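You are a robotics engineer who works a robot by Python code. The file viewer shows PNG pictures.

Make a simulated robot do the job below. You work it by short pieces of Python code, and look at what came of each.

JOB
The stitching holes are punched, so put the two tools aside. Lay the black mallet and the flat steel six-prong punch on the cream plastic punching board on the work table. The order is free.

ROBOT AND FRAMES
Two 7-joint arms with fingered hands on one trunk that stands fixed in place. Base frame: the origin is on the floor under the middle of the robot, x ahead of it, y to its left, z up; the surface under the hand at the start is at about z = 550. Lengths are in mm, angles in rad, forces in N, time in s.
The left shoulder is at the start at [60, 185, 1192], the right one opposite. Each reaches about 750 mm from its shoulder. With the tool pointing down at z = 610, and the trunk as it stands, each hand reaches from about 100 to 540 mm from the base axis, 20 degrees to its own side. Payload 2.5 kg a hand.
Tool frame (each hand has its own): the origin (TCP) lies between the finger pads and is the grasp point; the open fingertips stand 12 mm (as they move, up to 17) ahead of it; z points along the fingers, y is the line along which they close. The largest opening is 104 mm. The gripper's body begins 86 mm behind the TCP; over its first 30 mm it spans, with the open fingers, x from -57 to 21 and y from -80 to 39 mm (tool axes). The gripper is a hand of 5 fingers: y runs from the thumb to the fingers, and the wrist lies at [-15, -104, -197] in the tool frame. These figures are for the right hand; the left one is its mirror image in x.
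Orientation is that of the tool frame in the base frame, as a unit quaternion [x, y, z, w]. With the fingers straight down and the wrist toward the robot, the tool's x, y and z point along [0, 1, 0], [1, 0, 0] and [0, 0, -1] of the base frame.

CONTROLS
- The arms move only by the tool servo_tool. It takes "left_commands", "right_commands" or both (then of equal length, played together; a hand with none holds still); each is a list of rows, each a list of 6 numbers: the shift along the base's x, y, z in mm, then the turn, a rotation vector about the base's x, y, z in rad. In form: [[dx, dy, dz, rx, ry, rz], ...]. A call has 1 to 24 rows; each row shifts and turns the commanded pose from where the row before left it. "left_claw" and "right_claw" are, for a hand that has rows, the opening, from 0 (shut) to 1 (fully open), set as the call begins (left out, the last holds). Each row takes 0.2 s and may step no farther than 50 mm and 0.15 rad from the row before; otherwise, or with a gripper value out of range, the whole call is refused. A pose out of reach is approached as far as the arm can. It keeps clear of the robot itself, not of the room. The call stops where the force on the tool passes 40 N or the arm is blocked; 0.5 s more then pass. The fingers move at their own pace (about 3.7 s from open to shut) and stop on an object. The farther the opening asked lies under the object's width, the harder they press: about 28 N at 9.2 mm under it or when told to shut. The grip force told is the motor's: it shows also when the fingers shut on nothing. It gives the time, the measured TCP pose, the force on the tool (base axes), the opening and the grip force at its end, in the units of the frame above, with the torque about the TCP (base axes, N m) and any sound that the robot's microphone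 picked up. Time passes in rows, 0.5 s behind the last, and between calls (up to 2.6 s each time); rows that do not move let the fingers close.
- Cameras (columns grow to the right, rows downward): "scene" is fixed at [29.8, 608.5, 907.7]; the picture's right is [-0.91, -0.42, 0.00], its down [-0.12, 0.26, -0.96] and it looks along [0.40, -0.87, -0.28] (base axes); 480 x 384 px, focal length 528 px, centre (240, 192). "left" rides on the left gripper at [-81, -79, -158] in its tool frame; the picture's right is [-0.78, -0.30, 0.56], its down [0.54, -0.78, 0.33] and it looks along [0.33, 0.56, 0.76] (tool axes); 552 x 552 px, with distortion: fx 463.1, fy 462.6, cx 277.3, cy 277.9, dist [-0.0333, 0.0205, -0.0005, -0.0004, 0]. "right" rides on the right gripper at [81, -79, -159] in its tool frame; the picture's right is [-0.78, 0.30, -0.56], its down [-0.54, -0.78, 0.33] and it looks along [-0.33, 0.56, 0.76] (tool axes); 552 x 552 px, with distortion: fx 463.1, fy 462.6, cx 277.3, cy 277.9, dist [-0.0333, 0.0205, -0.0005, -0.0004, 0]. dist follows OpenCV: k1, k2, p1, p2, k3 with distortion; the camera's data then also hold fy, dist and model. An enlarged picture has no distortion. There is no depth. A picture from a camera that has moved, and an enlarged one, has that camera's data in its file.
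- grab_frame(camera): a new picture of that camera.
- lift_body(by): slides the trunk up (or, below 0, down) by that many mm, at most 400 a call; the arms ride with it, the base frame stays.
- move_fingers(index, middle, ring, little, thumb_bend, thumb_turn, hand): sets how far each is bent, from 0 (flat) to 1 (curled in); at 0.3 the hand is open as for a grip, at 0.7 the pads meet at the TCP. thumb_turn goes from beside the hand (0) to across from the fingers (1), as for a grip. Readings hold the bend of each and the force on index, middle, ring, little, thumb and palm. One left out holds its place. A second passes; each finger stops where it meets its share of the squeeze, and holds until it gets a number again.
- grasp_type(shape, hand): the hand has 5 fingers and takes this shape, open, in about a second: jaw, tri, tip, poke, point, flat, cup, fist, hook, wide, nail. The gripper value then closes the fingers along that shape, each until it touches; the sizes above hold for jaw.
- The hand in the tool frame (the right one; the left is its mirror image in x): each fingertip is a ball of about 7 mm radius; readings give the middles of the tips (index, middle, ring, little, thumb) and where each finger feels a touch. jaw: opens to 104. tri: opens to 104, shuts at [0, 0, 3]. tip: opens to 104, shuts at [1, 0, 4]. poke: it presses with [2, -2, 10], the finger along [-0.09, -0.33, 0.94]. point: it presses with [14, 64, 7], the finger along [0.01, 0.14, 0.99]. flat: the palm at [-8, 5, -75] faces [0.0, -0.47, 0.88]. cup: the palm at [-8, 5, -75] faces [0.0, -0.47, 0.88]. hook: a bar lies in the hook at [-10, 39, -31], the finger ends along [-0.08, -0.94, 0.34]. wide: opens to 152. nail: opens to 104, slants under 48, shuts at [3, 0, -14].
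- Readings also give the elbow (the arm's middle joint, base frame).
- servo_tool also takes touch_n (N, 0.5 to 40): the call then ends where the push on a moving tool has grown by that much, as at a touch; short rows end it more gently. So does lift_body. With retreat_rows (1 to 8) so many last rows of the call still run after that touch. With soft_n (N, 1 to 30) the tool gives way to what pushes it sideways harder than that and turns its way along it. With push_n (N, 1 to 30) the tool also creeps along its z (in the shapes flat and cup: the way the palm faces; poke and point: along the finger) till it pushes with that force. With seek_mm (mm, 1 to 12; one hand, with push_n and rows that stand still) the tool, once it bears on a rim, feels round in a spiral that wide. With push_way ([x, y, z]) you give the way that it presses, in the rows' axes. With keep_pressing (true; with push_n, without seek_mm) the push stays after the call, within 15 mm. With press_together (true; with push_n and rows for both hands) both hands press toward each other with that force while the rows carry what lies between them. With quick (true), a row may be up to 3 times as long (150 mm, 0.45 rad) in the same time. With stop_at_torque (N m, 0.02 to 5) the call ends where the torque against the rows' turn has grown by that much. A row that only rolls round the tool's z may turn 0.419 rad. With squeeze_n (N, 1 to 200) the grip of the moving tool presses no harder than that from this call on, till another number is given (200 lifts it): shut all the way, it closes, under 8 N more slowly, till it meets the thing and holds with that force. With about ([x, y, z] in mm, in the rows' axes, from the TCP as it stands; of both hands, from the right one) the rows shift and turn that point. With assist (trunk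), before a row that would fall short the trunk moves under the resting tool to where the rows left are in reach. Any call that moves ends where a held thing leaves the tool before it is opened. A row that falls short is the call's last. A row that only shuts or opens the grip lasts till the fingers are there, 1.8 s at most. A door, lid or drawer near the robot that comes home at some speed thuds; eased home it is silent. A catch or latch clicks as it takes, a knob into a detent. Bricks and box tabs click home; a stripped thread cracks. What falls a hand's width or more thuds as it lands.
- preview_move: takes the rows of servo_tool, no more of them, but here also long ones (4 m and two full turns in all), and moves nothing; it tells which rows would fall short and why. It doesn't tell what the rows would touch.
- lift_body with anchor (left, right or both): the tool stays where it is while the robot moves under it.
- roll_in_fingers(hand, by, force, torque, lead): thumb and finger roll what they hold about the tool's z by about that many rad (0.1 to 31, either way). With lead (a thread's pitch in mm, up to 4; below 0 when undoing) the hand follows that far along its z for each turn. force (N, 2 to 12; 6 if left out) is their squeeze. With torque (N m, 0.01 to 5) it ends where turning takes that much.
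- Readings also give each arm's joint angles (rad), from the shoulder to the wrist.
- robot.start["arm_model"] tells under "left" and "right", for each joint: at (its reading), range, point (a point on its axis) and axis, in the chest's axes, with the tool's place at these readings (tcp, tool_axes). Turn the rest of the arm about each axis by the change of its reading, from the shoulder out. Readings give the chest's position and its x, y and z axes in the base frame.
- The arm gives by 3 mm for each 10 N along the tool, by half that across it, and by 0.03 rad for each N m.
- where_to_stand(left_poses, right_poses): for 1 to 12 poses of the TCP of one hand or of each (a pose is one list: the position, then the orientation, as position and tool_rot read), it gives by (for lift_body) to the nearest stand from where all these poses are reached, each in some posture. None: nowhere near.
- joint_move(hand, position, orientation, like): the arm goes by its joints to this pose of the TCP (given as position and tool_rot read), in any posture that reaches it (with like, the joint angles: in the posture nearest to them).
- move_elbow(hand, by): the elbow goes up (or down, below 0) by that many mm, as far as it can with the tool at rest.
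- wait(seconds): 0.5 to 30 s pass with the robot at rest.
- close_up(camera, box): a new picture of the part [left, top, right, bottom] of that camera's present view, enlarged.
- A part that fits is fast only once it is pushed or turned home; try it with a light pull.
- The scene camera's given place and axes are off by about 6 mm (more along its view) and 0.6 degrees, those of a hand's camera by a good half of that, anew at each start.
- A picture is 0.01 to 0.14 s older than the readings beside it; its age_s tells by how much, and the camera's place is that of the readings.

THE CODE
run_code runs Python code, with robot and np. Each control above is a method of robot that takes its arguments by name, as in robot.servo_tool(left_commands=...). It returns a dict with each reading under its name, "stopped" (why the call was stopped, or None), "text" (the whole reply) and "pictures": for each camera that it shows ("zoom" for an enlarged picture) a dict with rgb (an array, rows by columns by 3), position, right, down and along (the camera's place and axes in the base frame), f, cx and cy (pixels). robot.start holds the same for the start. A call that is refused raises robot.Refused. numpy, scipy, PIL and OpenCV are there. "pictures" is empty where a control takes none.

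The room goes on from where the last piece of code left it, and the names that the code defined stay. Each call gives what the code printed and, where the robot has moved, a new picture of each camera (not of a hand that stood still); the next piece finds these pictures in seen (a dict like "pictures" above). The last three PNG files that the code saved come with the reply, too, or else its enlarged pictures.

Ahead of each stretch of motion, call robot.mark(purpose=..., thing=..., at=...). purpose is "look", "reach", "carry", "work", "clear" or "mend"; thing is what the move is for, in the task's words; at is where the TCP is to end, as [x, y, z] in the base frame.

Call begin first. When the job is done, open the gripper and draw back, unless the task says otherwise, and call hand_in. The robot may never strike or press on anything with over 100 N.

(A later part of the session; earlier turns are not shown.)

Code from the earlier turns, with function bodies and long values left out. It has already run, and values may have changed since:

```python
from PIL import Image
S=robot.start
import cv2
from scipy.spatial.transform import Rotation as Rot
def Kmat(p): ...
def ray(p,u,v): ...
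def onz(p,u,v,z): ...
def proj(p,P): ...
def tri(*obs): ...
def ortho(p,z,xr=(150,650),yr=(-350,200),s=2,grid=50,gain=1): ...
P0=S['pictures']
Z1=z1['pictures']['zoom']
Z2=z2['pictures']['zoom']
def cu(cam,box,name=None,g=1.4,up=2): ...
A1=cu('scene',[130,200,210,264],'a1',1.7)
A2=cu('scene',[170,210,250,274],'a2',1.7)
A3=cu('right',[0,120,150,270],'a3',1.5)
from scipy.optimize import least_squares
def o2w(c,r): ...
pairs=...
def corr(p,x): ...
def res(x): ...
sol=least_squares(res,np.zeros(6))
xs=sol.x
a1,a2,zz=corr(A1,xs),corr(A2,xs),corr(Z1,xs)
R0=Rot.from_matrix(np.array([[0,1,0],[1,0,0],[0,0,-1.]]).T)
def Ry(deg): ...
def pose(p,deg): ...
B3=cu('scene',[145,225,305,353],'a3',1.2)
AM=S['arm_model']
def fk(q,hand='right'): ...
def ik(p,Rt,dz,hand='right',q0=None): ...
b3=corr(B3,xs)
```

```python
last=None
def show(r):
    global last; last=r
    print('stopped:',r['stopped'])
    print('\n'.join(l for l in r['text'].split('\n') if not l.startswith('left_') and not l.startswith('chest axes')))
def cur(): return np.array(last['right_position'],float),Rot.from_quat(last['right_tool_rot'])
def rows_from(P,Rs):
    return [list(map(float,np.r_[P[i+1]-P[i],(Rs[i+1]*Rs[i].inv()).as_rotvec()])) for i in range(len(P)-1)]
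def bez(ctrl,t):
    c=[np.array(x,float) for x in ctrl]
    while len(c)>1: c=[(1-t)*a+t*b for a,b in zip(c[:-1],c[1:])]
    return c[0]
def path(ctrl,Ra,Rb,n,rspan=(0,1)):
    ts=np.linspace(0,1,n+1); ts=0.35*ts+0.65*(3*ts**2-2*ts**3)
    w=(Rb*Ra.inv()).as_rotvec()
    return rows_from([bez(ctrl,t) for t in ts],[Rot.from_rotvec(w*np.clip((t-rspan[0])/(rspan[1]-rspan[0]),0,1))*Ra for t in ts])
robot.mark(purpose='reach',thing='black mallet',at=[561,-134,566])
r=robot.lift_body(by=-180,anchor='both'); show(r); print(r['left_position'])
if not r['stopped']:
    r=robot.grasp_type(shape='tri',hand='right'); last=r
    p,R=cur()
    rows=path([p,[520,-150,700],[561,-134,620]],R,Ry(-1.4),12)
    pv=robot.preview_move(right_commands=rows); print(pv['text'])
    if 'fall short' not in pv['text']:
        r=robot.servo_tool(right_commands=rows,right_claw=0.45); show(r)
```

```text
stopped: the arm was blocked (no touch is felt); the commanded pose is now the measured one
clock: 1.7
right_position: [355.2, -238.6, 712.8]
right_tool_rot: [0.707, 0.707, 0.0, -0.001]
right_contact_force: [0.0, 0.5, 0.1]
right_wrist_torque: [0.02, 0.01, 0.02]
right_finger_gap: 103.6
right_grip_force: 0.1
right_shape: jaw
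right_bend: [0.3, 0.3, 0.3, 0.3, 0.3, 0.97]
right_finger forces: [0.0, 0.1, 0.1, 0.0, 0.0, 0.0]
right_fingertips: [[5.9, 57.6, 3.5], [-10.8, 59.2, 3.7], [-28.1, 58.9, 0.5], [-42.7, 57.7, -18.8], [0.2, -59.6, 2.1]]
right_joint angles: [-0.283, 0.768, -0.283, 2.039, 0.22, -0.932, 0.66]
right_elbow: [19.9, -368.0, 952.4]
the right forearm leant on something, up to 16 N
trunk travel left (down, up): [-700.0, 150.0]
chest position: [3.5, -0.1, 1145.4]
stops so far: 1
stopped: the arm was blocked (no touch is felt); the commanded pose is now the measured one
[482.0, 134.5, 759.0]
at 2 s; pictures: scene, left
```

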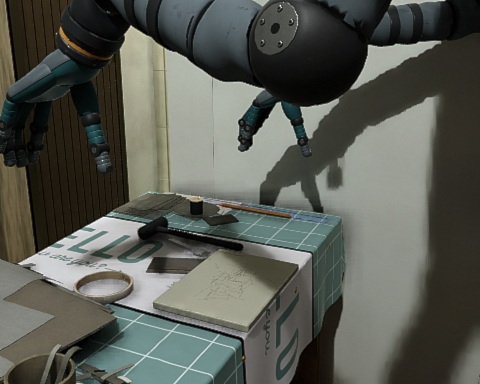

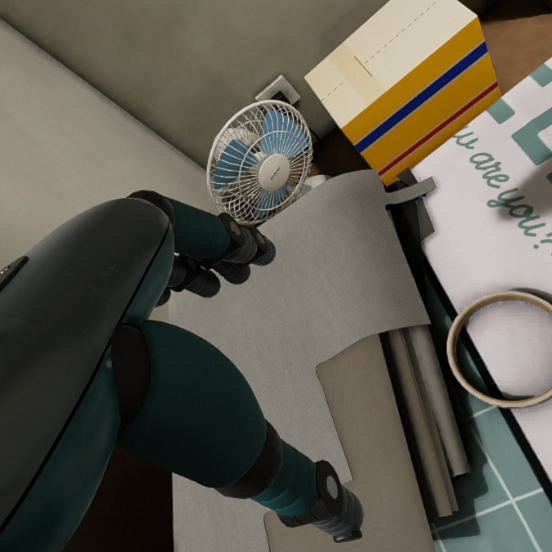

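```python
print(r['text'])
sc=corr(seen['scene'],xs)
print('table right edge',onz(sc,340,217,550).round(),onz(sc,150,192,550).round(), onz(P0['right'],325,505,550).round(), onz(P0['right'],387,182,550).round())
C1=cu('scene',[320,0,480,128],'a1',1.3)
C2=cu('scene',[120,0,480,288],'a2',1.3)
print(proj(sc,np.array(r['right_elbow'])))
sh=np.array([60.6,-184.3,1145.6]); el=np.array(r['right_elbow']); wr=fk(r['right_joint angles'])[2][5]+r['chest position']
ax=(wr-sh)/np.linalg.norm(wr-sh)
for a in np.arange(-0.8,0.81,0.2): print(round(a,1),(sh+Rot.from_rotvec(ax*a).apply(el-sh)).round())
```

```text
clock: 1.7
left_position: [482.0, 134.5, 759.0]
left_tool_rot: [0.707, 0.707, 0.0, -0.001]
left_contact_force: [-0.2, -0.2, -0.7]
left_wrist_torque: [0.01, -0.01, -0.01]
left_finger_gap: 103.9
left_grip_force: 0.1
left_shape: jaw
left_bend: [0.3, 0.3, 0.3, 0.3, 0.3, 0.97]
left_finger forces: [0.0, 0.0, 0.0, 0.1, 0.0, 0.0]
left_fingertips: [[-6.2, 58.2, 2.8], [11.6, 57.9, 3.1], [27.8, 59.9, 0.4], [43.0, 56.5, -19.3], [-0.1, -58.0, 1.5]]
left_joint angles: [0.262, 0.257, -0.377, 1.738, 0.084, -1.288, 0.421]
left_elbow: [145.4, 249.9, 895.6]
right_position: [355.2, -238.6, 712.8]
right_tool_rot: [0.707, 0.707, 0.0, -0.001]
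right_contact_force: [0.0, 0.5, 0.1]
right_wrist_torque: [0.02, 0.01, 0.02]
right_finger_gap: 103.6
right_grip_force: 0.1
right_shape: jaw
right_bend: [0.3, 0.3, 0.3, 0.3, 0.3, 0.97]
right_finger forces: [0.0, 0.1, 0.1, 0.0, 0.0, 0.0]
right_fingertips: [[5.9, 57.6, 3.5], [-10.8, 59.2, 3.7], [-28.1, 58.9, 0.5], [-42.7, 57.7, -18.8], [0.2, -59.6, 2.1]]
right_joint angles: [-0.283, 0.768, -0.283, 2.039, 0.22, -0.932, 0.66]
right_elbow: [19.9, -368.0, 952.4]
the right forearm leant on something, up to 16 N
trunk travel left (down, up): [-700.0, 150.0]
chest position: [3.5, -0.1, 1145.4]
chest axes: [[1.0, 0.0001, -0.0025], [-0.0001, 1.0, 0.0], [0.0025, 0.0, 1.0]]
stops so far: 1
stopped: the arm was blocked (no touch is felt); the commanded pose is now the measured one
table right edge [ 269. -395.  550.] [ 723. -383.  550.] [ 353. -410.  550.] [ 728. -392.  550.]
[[504.22604669   4.03260579]]
-0.8 [ 132. -430. 1060.]
-0.6 [  99. -426. 1033.]
-0.4 [  69. -414. 1005.]
-0.2 [  42. -395.  978.]
-0.0 [  20. -368.  952.]
0.2 [   3. -336.  930.]
0.4 [  -7. -298.  911.]
0.6 [ -10. -258.  896.]
0.8 [  -7. -217.  887.]
at 2 s; pictures: a1.png, a2.png
```

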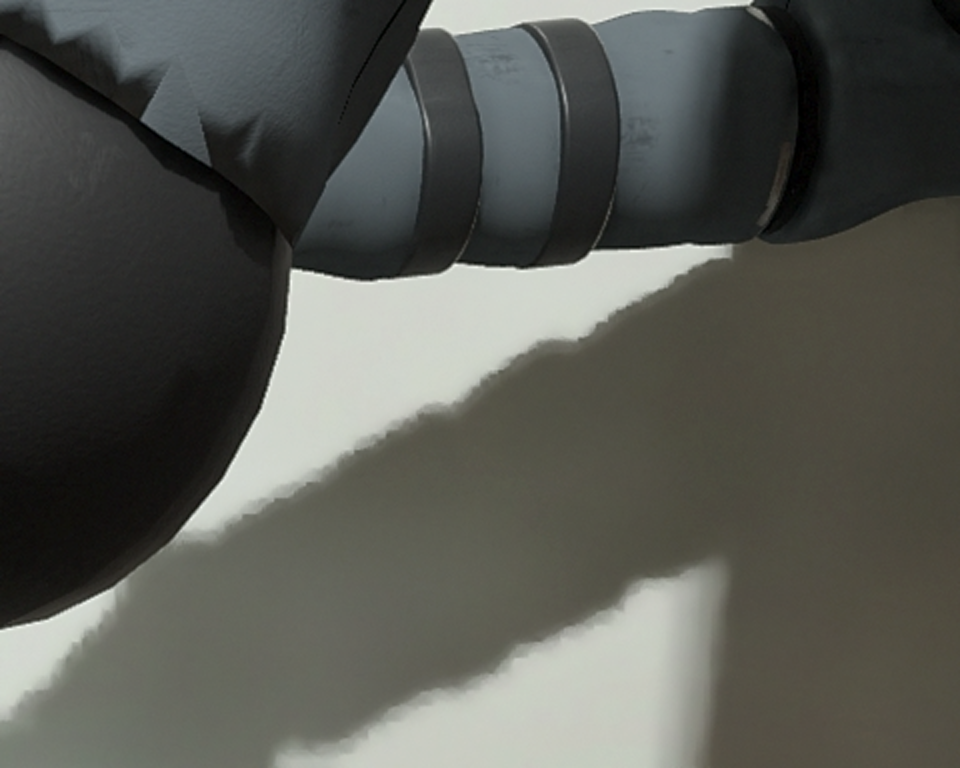

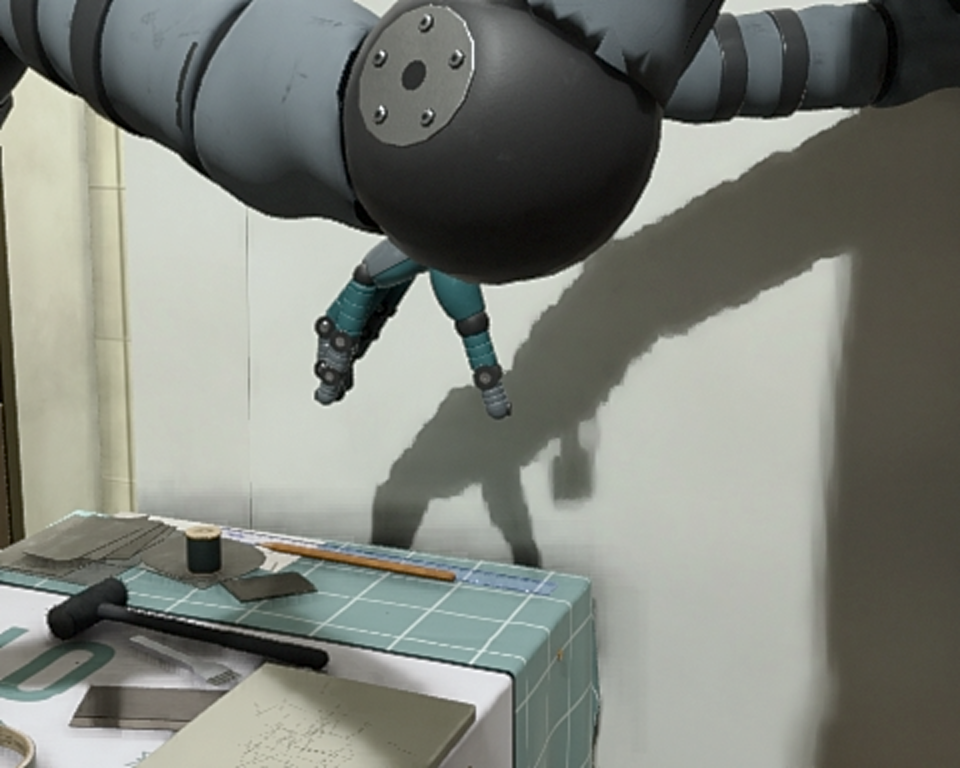

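```python
robot.mark(purpose='mend',thing='black mallet',at=[355,-238,713])
r=robot.move_elbow(hand='right',by=-45); show(r)
if not r['stopped'] and r['right_elbow'][1]>-335:
    robot.mark(purpose='reach',thing='black mallet',at=[561,-134,566])
    r=robot.grasp_type(shape='tri',hand='right'); last=r
    p,R=cur()
    rows=path([p,[561,-134,720]],R,Ry(-1.4),9)
    pv=robot.preview_move(right_commands=rows); print(pv['text'])
    if 'would fall short' not in pv['text']:
        r=robot.servo_tool(right_commands=rows,right_claw=0.45); show(r)
```

```text
stopped: None
clock: 2.6
right_position: [355.2, -238.6, 712.6]
right_tool_rot: [0.707, 0.707, 0.0, -0.001]
right_contact_force: [-0.3, 0.0, 0.6]
right_wrist_torque: [0.02, 0.01, -0.01]
right_finger_gap: 103.6
right_grip_force: 0.0
right_shape: jaw
right_bend: [0.3, 0.3, 0.3, 0.3, 0.3, 0.97]
right_finger forces: [0.0, 0.0, 0.0, 0.0, 0.0, 0.0]
right_fingertips: [[5.9, 57.6, 3.5], [-10.8, 59.2, 3.7], [-28.1, 58.9, 0.5], [-42.7, 57.7, -18.8], [0.2, -59.6, 2.1]]
right_joint angles: [-0.283, 0.768, -0.284, 2.037, 0.22, -0.932, 0.66]
right_elbow: [23.5, -368.1, 952.0]
trunk travel left (down, up): [-700.0, 150.0]
chest position: [3.4, -0.2, 1145.4]
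stops so far: 1
at 3 s; pictures: scene
```

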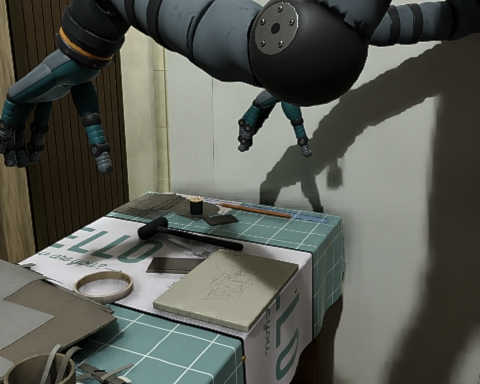

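```python
robot.mark(purpose='reach',thing='black mallet',at=[561,-134,566])
p,R=cur()
rows=path([p,[561,-134,720]],R,Ry(-1.4),10)
pv=robot.preview_move(right_commands=rows); print(pv['text'])
if 'would fall short' not in pv['text']:
    r=robot.servo_tool(right_commands=rows); show(r)
```

```text
every row is in reach
right fingertips at the last pose, as now bent (base frame): [[618.0, -129.0, 716.0], [618.0, -146.0, 715.0], [618.0, -163.0, 719.0], [615.0, -178.0, 738.0], [501.0, -132.0, 717.0]]
stopped: None
clock: 5.8
right_position: [560.7, -133.2, 718.8]
right_tool_rot: [0.716, 0.699, 0.002, 0.0]
right_contact_force: [0.0, -0.1, -0.3]
right_wrist_torque: [0.01, -0.02, 0.03]
right_finger_gap: 103.6
right_grip_force: 0.1
right_shape: jaw
right_bend: [0.3, 0.3, 0.3, 0.3, 0.3, 0.97]
right_finger forces: [0.0, 0.0, 0.1, 0.0, 0.0, 0.0]
right_fingertips: [[5.9, 57.6, 3.5], [-10.8, 59.2, 3.7], [-28.1, 58.9, 0.5], [-42.7, 57.7, -18.8], [0.2, -59.6, 2.1]]
right_joint angles: [0.548, 0.227, -0.536, 1.199, 0.154, -1.005, 0.501]
right_elbow: [213.3, -238.7, 930.8]
right joints allow a turn about the tool's z of: [1.047, -1.047]
trunk travel left (down, up): [-701.0, 149.0]
chest position: [4.3, 1.0, 1146.0]
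stops so far: 1
at 6 s; pictures: scene, right, left
```

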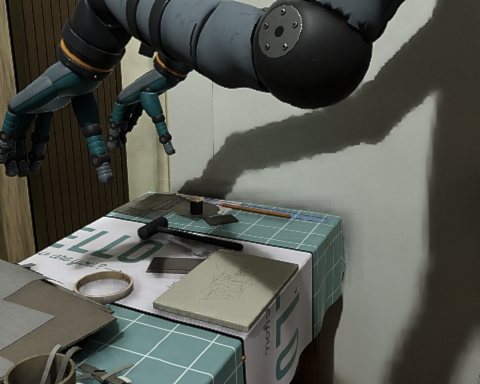

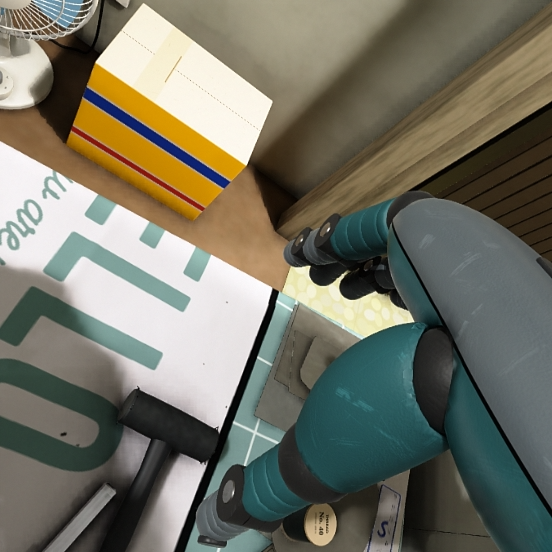

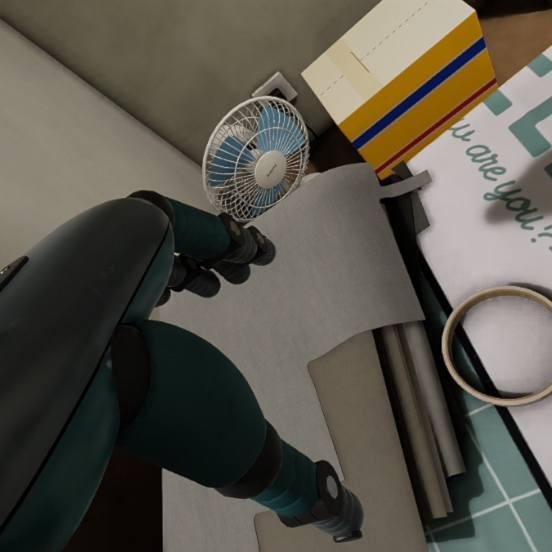

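```python
V1=seen['right']
D1=cu('right',[30,350,232,552],'a1',1.5)
r=robot.grasp_type(shape='tri',hand='right')
r=robot.lift_body(by=-105,anchor='left'); show(r); print(r['left_position'],r['left_elbow'])
V2=robot.grab_frame(camera='right')['pictures']['right']
Image.fromarray(np.hstack([ortho(D1,563,(480,620),(-210,-80),4,10,1.6),ortho(V2,563,(480,620),(-210,-80),4,10,1.6)])).save('o1.png')
```

```text
stopped: None
clock: 9.0
right_position: [560.8, -134.8, 612.8]
right_tool_rot: [0.716, 0.699, 0.002, 0.0]
right_contact_force: [0.5, -0.2, 0.1]
right_wrist_torque: [0.01, -0.02, -0.03]
right_finger_gap: 102.1
right_grip_force: 0.1
right_shape: tri
right_bend: [0.31, 0.3, 0.95, 0.96, 0.3, 0.97]
right_finger forces: [0.0, 0.0, 0.0, 0.0, 0.0, 0.0]
right_fingertips: [[8.0, 57.8, 3.2], [-9.0, 59.2, 4.0], [-25.1, -7.9, -54.7], [-35.9, -7.8, -61.3], [0.1, -60.8, 1.8]]
right_joint angles: [0.553, 0.234, -0.55, 1.201, 0.161, -1.005, 0.51]
right_elbow: [213.8, -237.3, 822.9]
trunk travel left (down, up): [-596.0, 254.0]
chest position: [4.9, 0.3, 1041.0]
stops so far: 1
[481.1, 134.3, 746.8] [180.4, 246.8, 809.2]
at 9 s; pictures: scene, right, a1.png, o1.png
```

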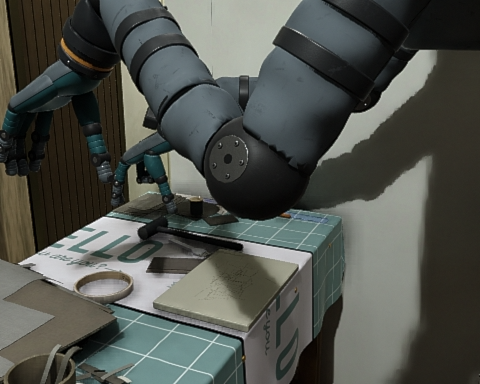

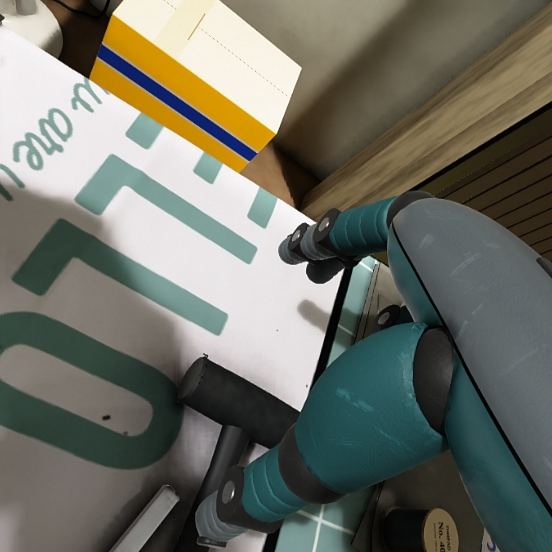

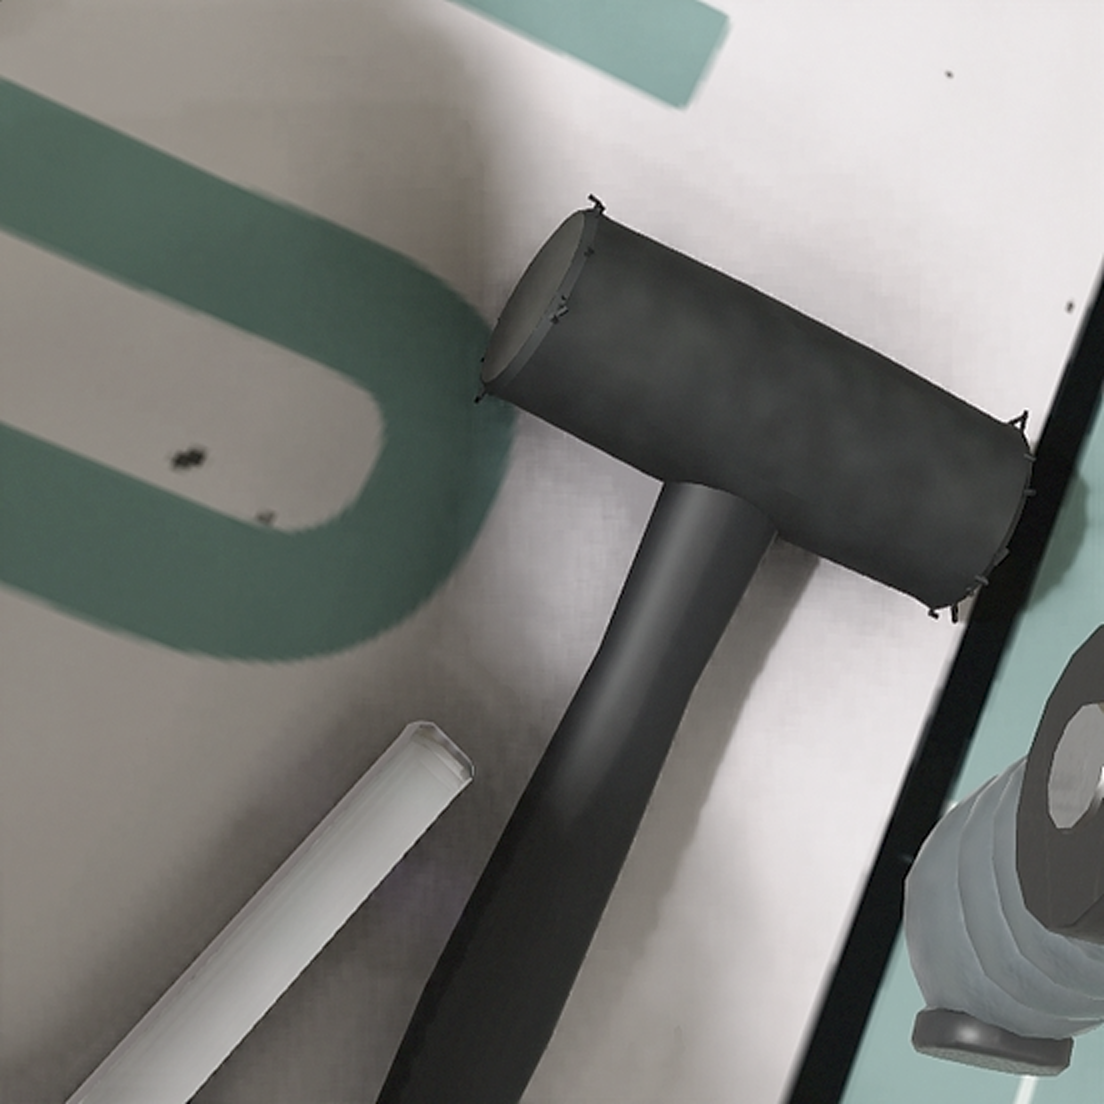

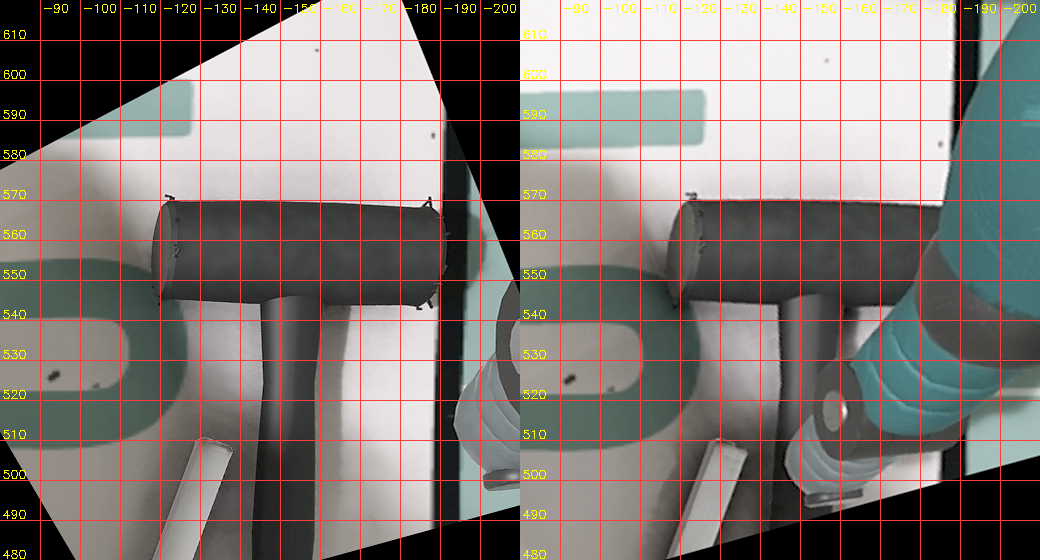

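```python
D2=cu('right',[70,300,322,552],'a1',1.5)
D3=cu('right',[260,200,370,310],'a2',1.8)
p,R=cur()
tips=np.array(last['right_fingertips'])
for D,name in((D2,'a1'),(D3,'a2')):
    im=np.array(Image.open(name+'.png'))
    for t in tips[[0,1,4]]:
        W=p+R.apply(t); uv=proj(D,W)[0]*2; rad=7*D['f']*2/((W-D['position'])@D['along'])
        cv2.circle(im,(int(uv[0]),int(uv[1])),int(rad),(255,0,0),1)
    Image.fromarray(im).save(name+'.png')
print('spot',tri((A3,313,8.5),(D1,94,229.5),(V2,106,417.5)))
print('punch end',tri((A3,461,180),(D1,236.5,384.5)))
```

```text
spot (array([527.8, -95.4, 552.7]), [1.7, 0.6, 1.1])
punch end (array([ 508.9, -140.2,  558.4]), [1.1, 1.1])
at 9 s; pictures: a1.png, a2.png
```

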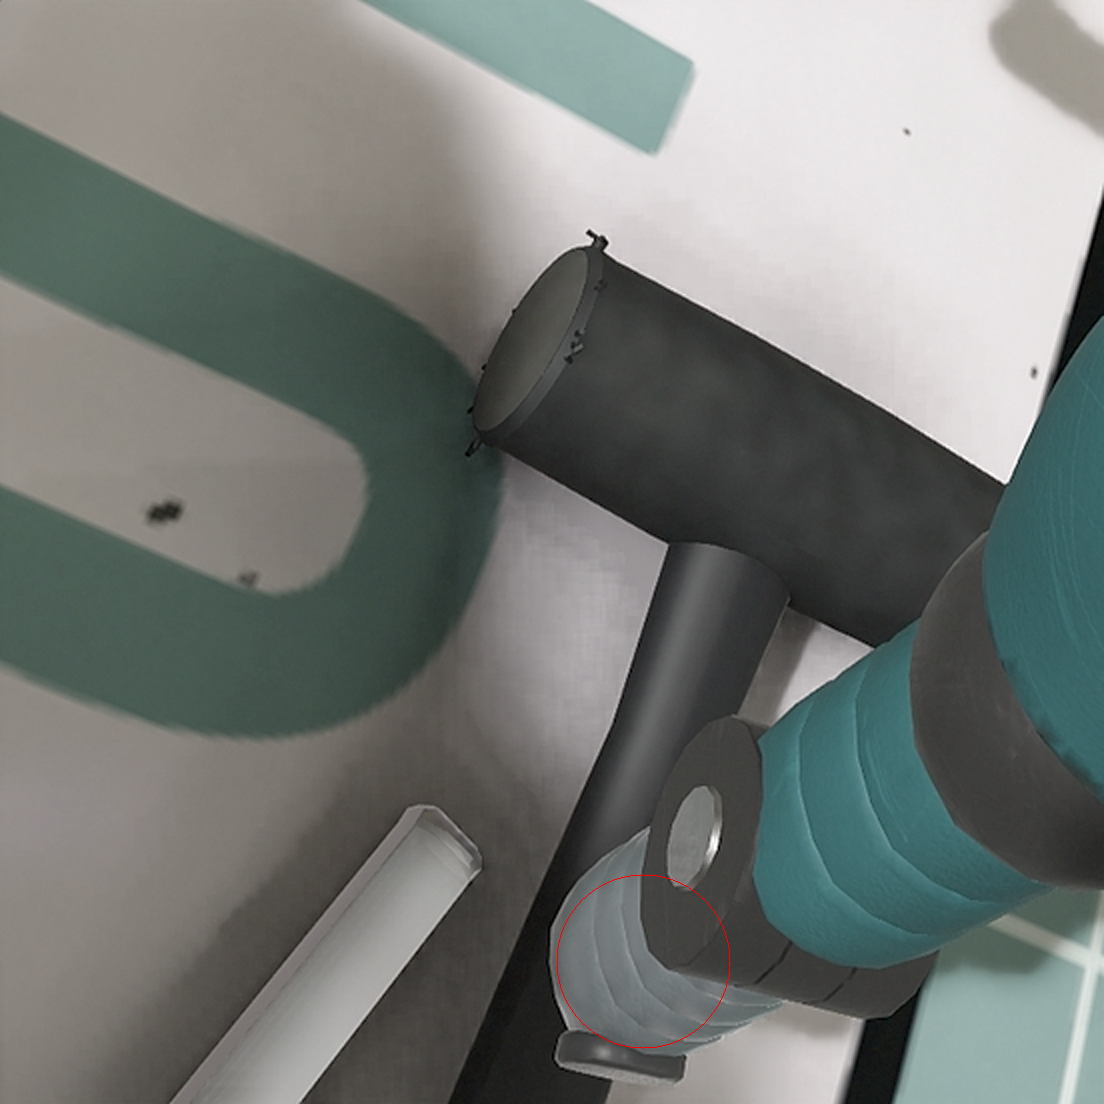

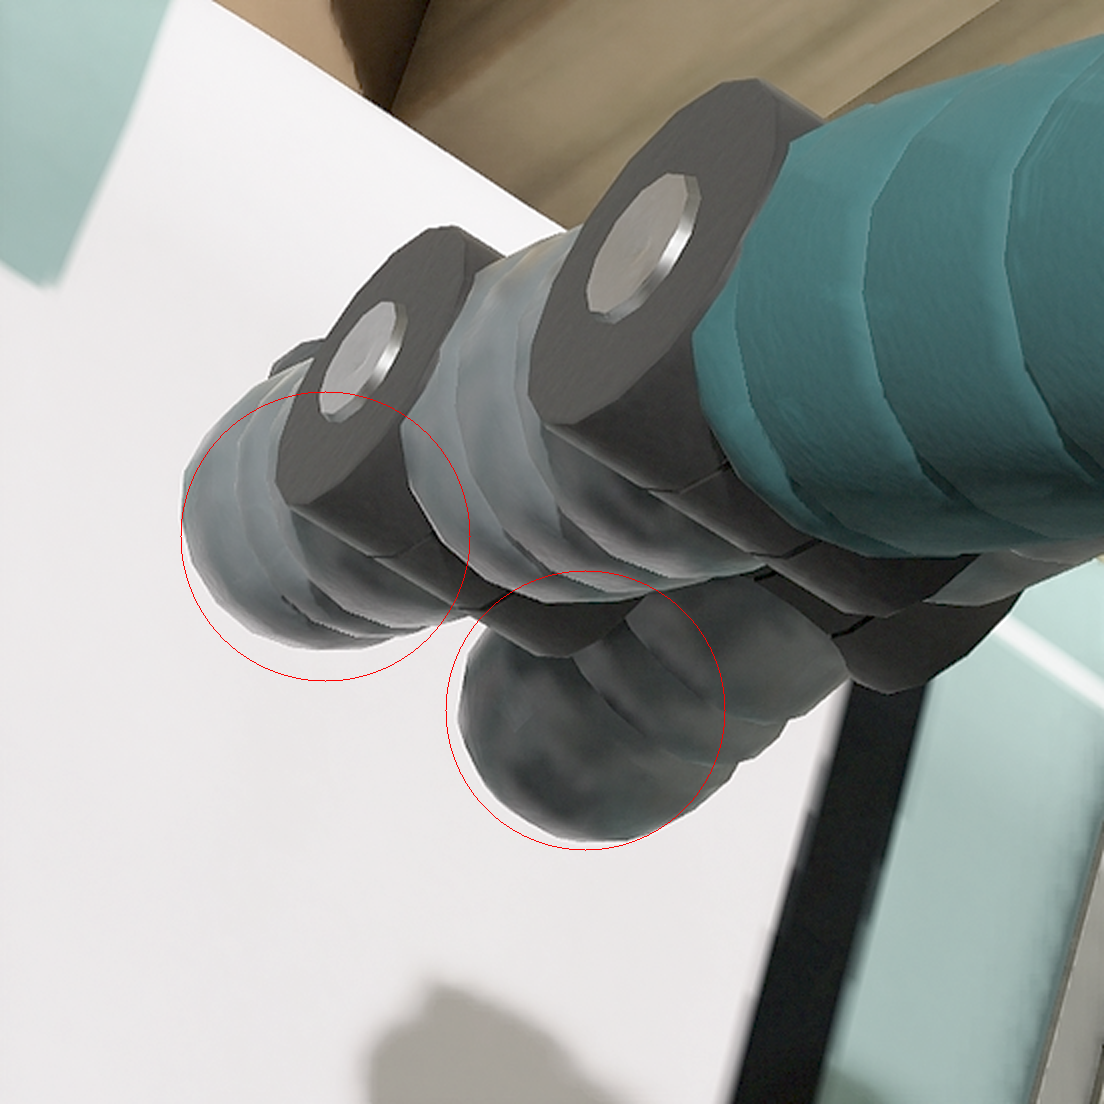

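```python
robot.mark(purpose='reach',thing='black mallet',at=[557.5,-133.5,571])
p,R=cur()
rows=path([p,[557.5,-133.5,600],[557.5,-133.5,572]],R,Ry(-1.6),12)
r=robot.servo_tool(right_commands=rows,right_claw=0.42,touch_n=4); show(r)
p,R=cur(); print((p+R.apply(last['right_fingertips'])).round(1))
E1=cu('right',[150,230,370,450],'a1',1.6)
E2=cu('scene',[110,190,190,254],'a2',1.7)
```

```text
stopped: None
clock: 11.8
right_position: [557.7, -132.0, 572.5]
right_tool_rot: [0.716, 0.699, -0.003, -0.002]
right_contact_force: [0.0, 0.0, -0.7]
right_wrist_torque: [-0.01, 0.0, -0.01]
right_finger_gap: 43.9
right_grip_force: 0.0
right_shape: tri
right_bend: [0.53, 0.53, 0.95, 0.96, 0.52, 1.0]
right_finger forces: [0.0, 0.0, 0.0, 0.0, 0.0, 0.0]
right_fingertips: [[9.3, 29.1, 3.9], [-9.0, 29.6, 4.2], [-25.1, -7.9, -54.7], [-37.3, -8.9, -62.5], [0.3, -30.2, 3.5]]
right_joint angles: [0.55, 0.188, -0.562, 1.03, 0.124, -0.864, 0.518]
right_elbow: [215.2, -225.8, 821.6]
right joints allow a turn about the tool's z of: [0.873, -0.873]
trunk travel left (down, up): [-596.0, 254.0]
chest position: [5.0, 0.4, 1041.0]
stops so far: 1
[[ 587.  -123.4  568.4]
 [ 587.  -141.7  568.1]
 [ 549.6 -156.8  627.3]
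 [ 548.3 -169.   635.1]
 [ 527.5 -131.   569.2]]
at 12 s; pictures: scene, right, a1.png, a2.png
```

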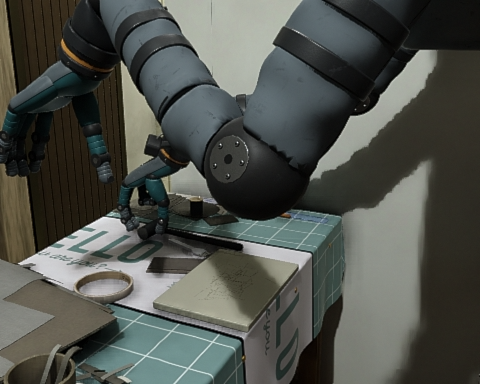

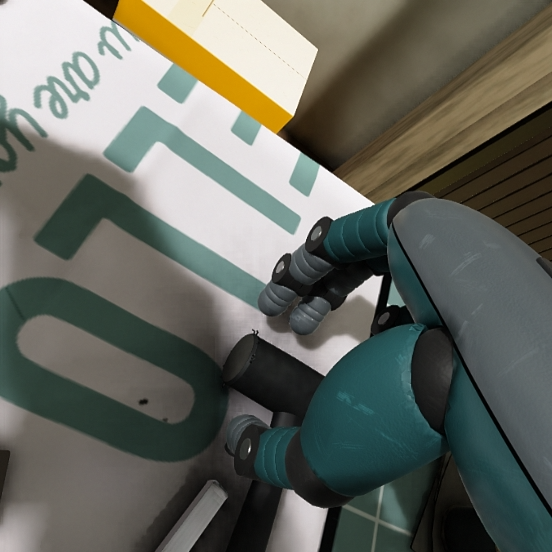

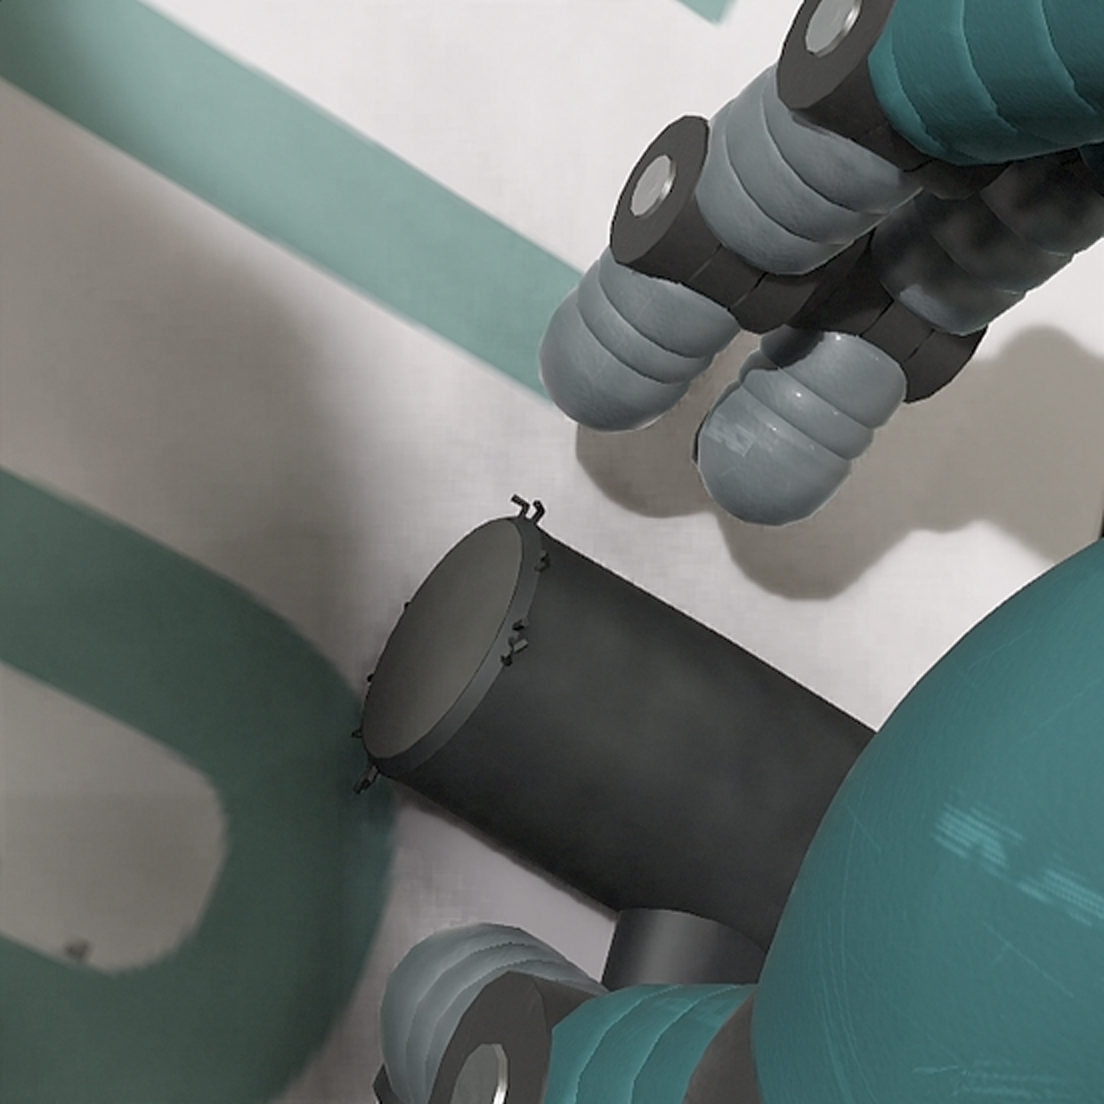

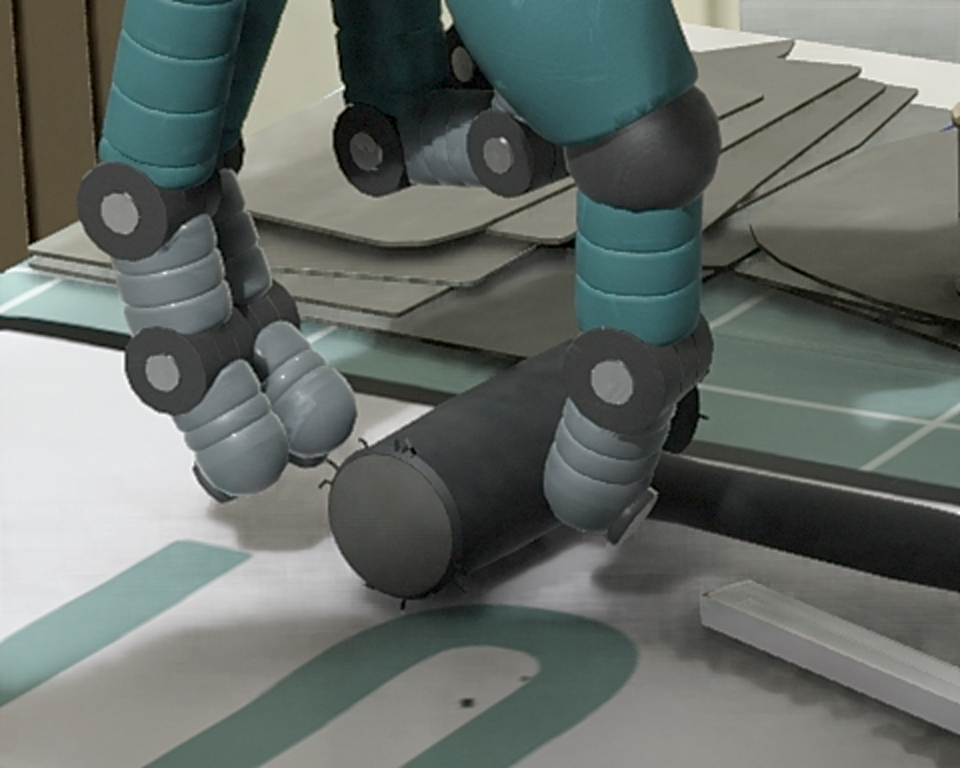

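```python
e2=corr(E2,xs); W=p+R.apply(last['right_fingertips'])
d=(np.array([[243,455],[590,487]])/2-proj(e2,W[[0,4]])); print(d)
d=d.mean(0)
print('face',tri((e2,195-d[0],263-d[1]),(E1,221.5,319)))
print('spot',tri((e2,233-d[0],351.5-d[1]),(seen['right'],143.5,402)))
print('spot2',tri((e2,262.5-d[0],339.5-d[1]),(E1,39,475)))
print('handle edge',onz(E1,310,456,564))
```

```text
[[ -5.42366799  -4.86195302]
 [-11.63264621  -7.37867618]]
face (array([ 557.1, -120.1,  562.5]), [0.1, 0.1])
spot (array([527.3, -94.6, 548.9]), [0.1, 0.1])
spot2 (array([ 524.7, -105.8,  548.9]), [0.1, 0.1])
handle edge [ 542.62435076 -143.27132433  564.        ]
at 12 s; pictures: none, as the robot has not moved
```

```python
robot.mark(purpose='reach',thing='black mallet',at=[557.5,-134.5,566.5])
Z=[0,0,0,0,0,0]
r=robot.servo_tool(right_commands=[[0,-1.5,-4,0,0,0],[0,-0.5,-2,0,0,0]]+[Z]*6,right_claw=0.0,squeeze_n=22); show(r)
p,R=cur(); print((p+R.apply(last['right_fingertips'])).round(1))
Pg,Rg=p,R
E1=cu('right',[150,230,370,450],'a1',1.6)
E2=cu('scene',[110,190,190,254],'a2',1.7)
```

```text
stopped: None
clock: 13.9
right_position: [557.8, -133.1, 566.7]
right_tool_rot: [0.716, 0.699, -0.003, -0.003]
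right_contact_force: [-0.7, -0.2, -0.4]
right_mean force: [0.13, 0.08, 0.12]
right_wrist_torque: [0.0, 0.0, -0.04]
right_finger_gap: 18.0
right_grip_force: 22.1
right_shape: tri
right_bend: [0.64, 0.64, 0.99, 1.0, 0.6, 1.0]
right_finger forces: [10.9, 10.0, 0.1, 0.0, 21.4, 0.1]
right_fingertips: [[8.6, 15.0, 4.3], [-9.5, 15.0, 3.4], [-25.8, -7.0, -61.0], [-35.6, -6.9, -67.3], [0.7, -18.9, 3.2]]
right_touch: [[9.3, 10.4, 3.4], [-8.9, 9.8, 3.5], -, -, [1.1, -13.8, 2.7]]
right_joint angles: [0.55, 0.187, -0.562, 1.002, 0.127, -0.838, 0.511]
right_elbow: [215.2, -225.8, 821.6]
right joints allow a turn about the tool's z of: [0.873, -0.873]
trunk travel left (down, up): [-596.0, 254.0]
chest position: [4.9, 0.4, 1041.0]
stops so far: 1
[[ 573.  -124.9  562.3]
 [ 572.5 -143.   563.2]
 [ 550.7 -158.7  627.8]
 [ 550.6 -168.5  634.1]
 [ 538.9 -131.9  563.7]]
at 14 s; pictures: scene, right, a1.png, a2.png
```

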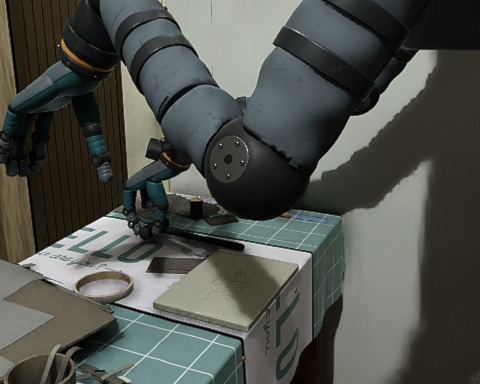

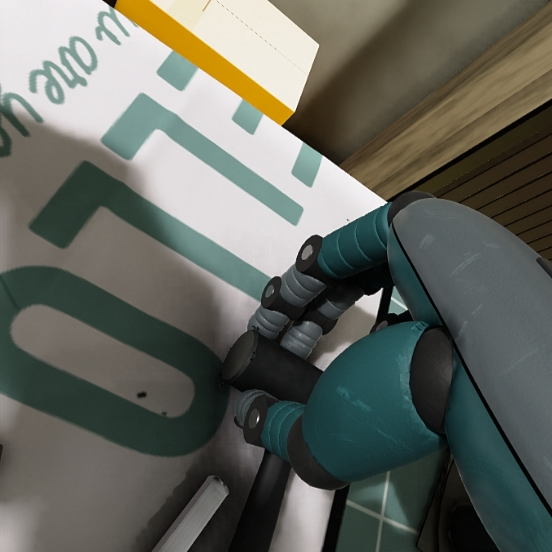

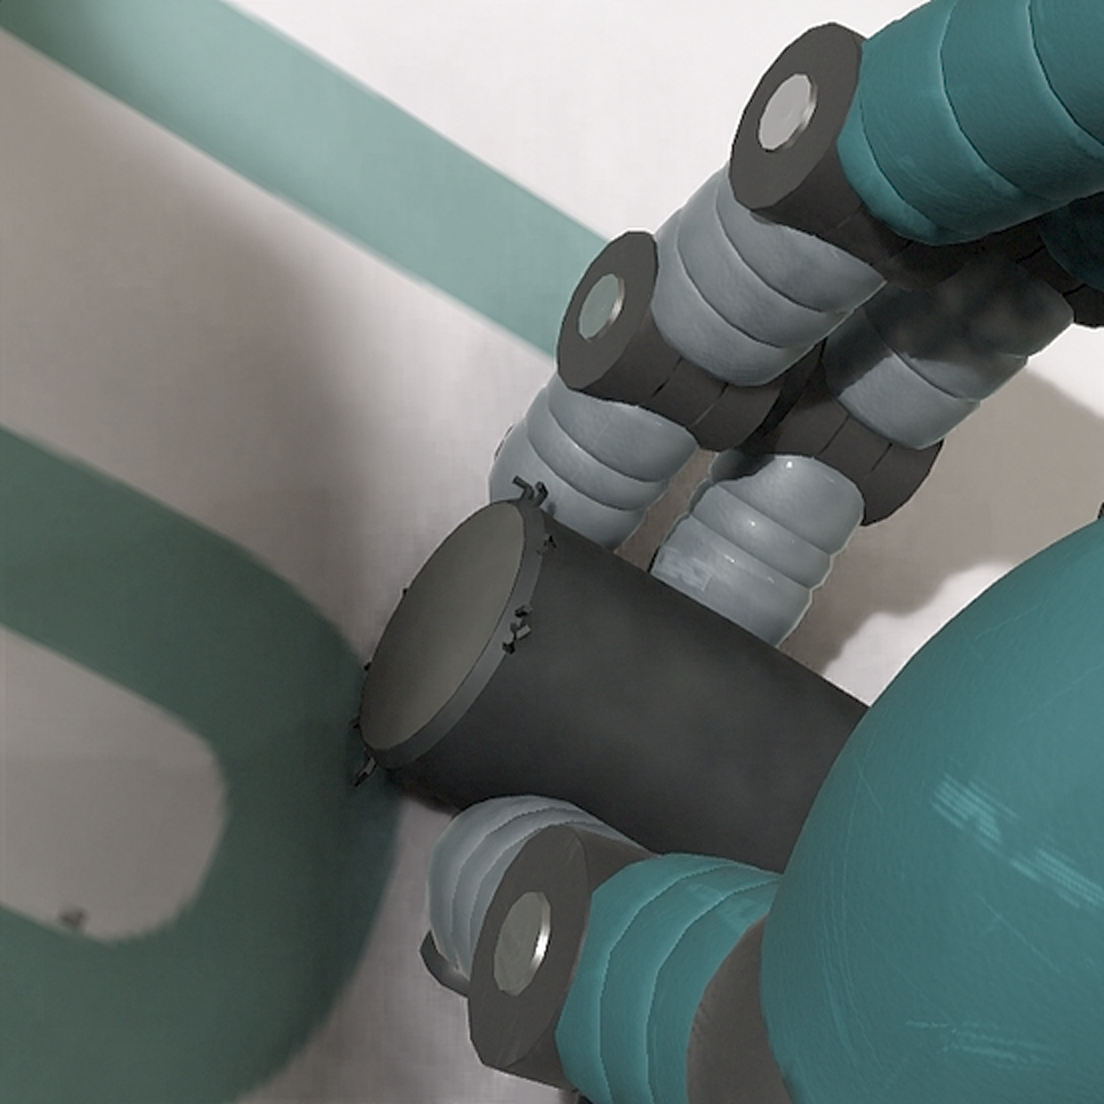

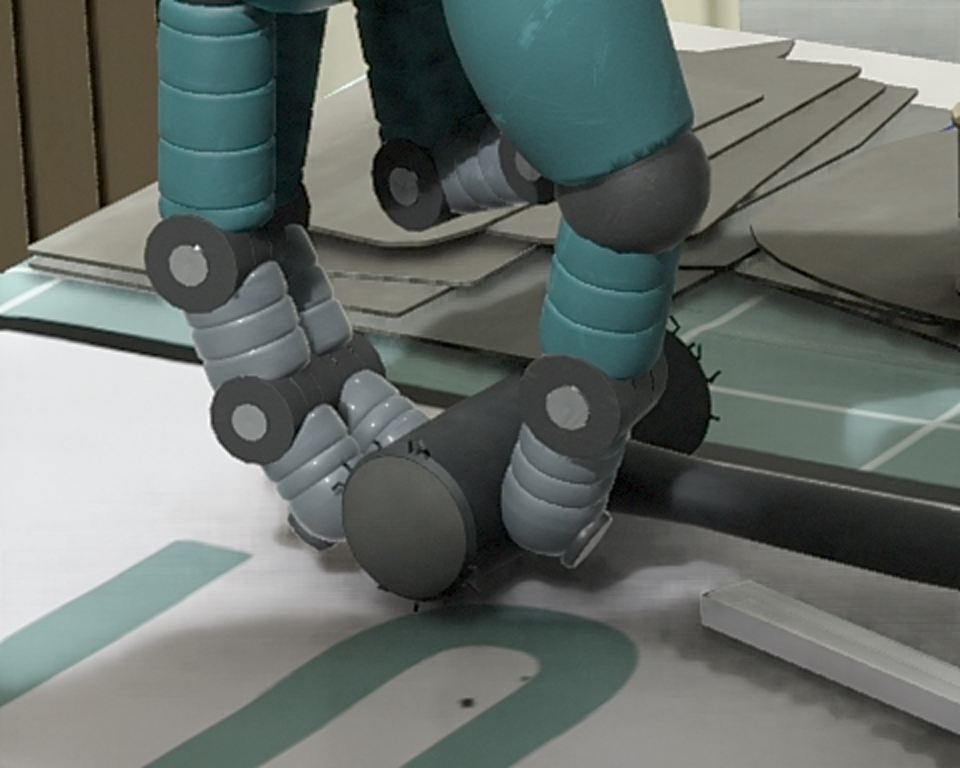

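```python
G0=cu('scene',[120,170,270,290],'a1',1.7)
robot.mark(purpose='carry',thing='black mallet',at=[345,66,581])
r=robot.servo_tool(right_commands=[[0,0,d,0,0,0] for d in (4,8,12,14,12,5)]); show(r)
G1=cu('scene',[120,170,270,290],'a2',1.7)
```

```text
stopped: None
clock: 15.4
right_position: [558.6, -133.4, 621.7]
right_tool_rot: [0.715, 0.699, -0.002, -0.002]
right_contact_force: [-0.5, -0.2, -1.5]
right_wrist_torque: [0.01, -0.04, -0.04]
right_finger_gap: 17.7
right_grip_force: 21.9
right_shape: tri
right_bend: [0.64, 0.64, 1.0, 1.0, 0.6, 1.0]
right_finger forces: [10.8, 9.8, 0.1, 0.0, 20.5, 0.0]
right_fingertips: [[8.6, 15.0, 4.3], [-9.5, 15.0, 3.4], [-25.1, -6.0, -65.2], [-37.0, -5.6, -70.6], [0.7, -18.9, 3.2]]
right_touch: [[8.7, 9.7, 2.9], [-9.4, 9.5, 3.1], -, -, [1.2, -13.4, 2.7]]
right_joint angles: [0.546, 0.239, -0.536, 1.244, 0.161, -1.051, 0.501]
right_elbow: [212.6, -240.1, 825.0]
right joints allow a turn about the tool's z of: [1.222, -1.222]
trunk travel left (down, up): [-596.0, 254.0]
chest position: [5.1, 0.3, 1041.0]
stops so far: 1
at 15 s; pictures: scene, right, a1.png, a2.png
```

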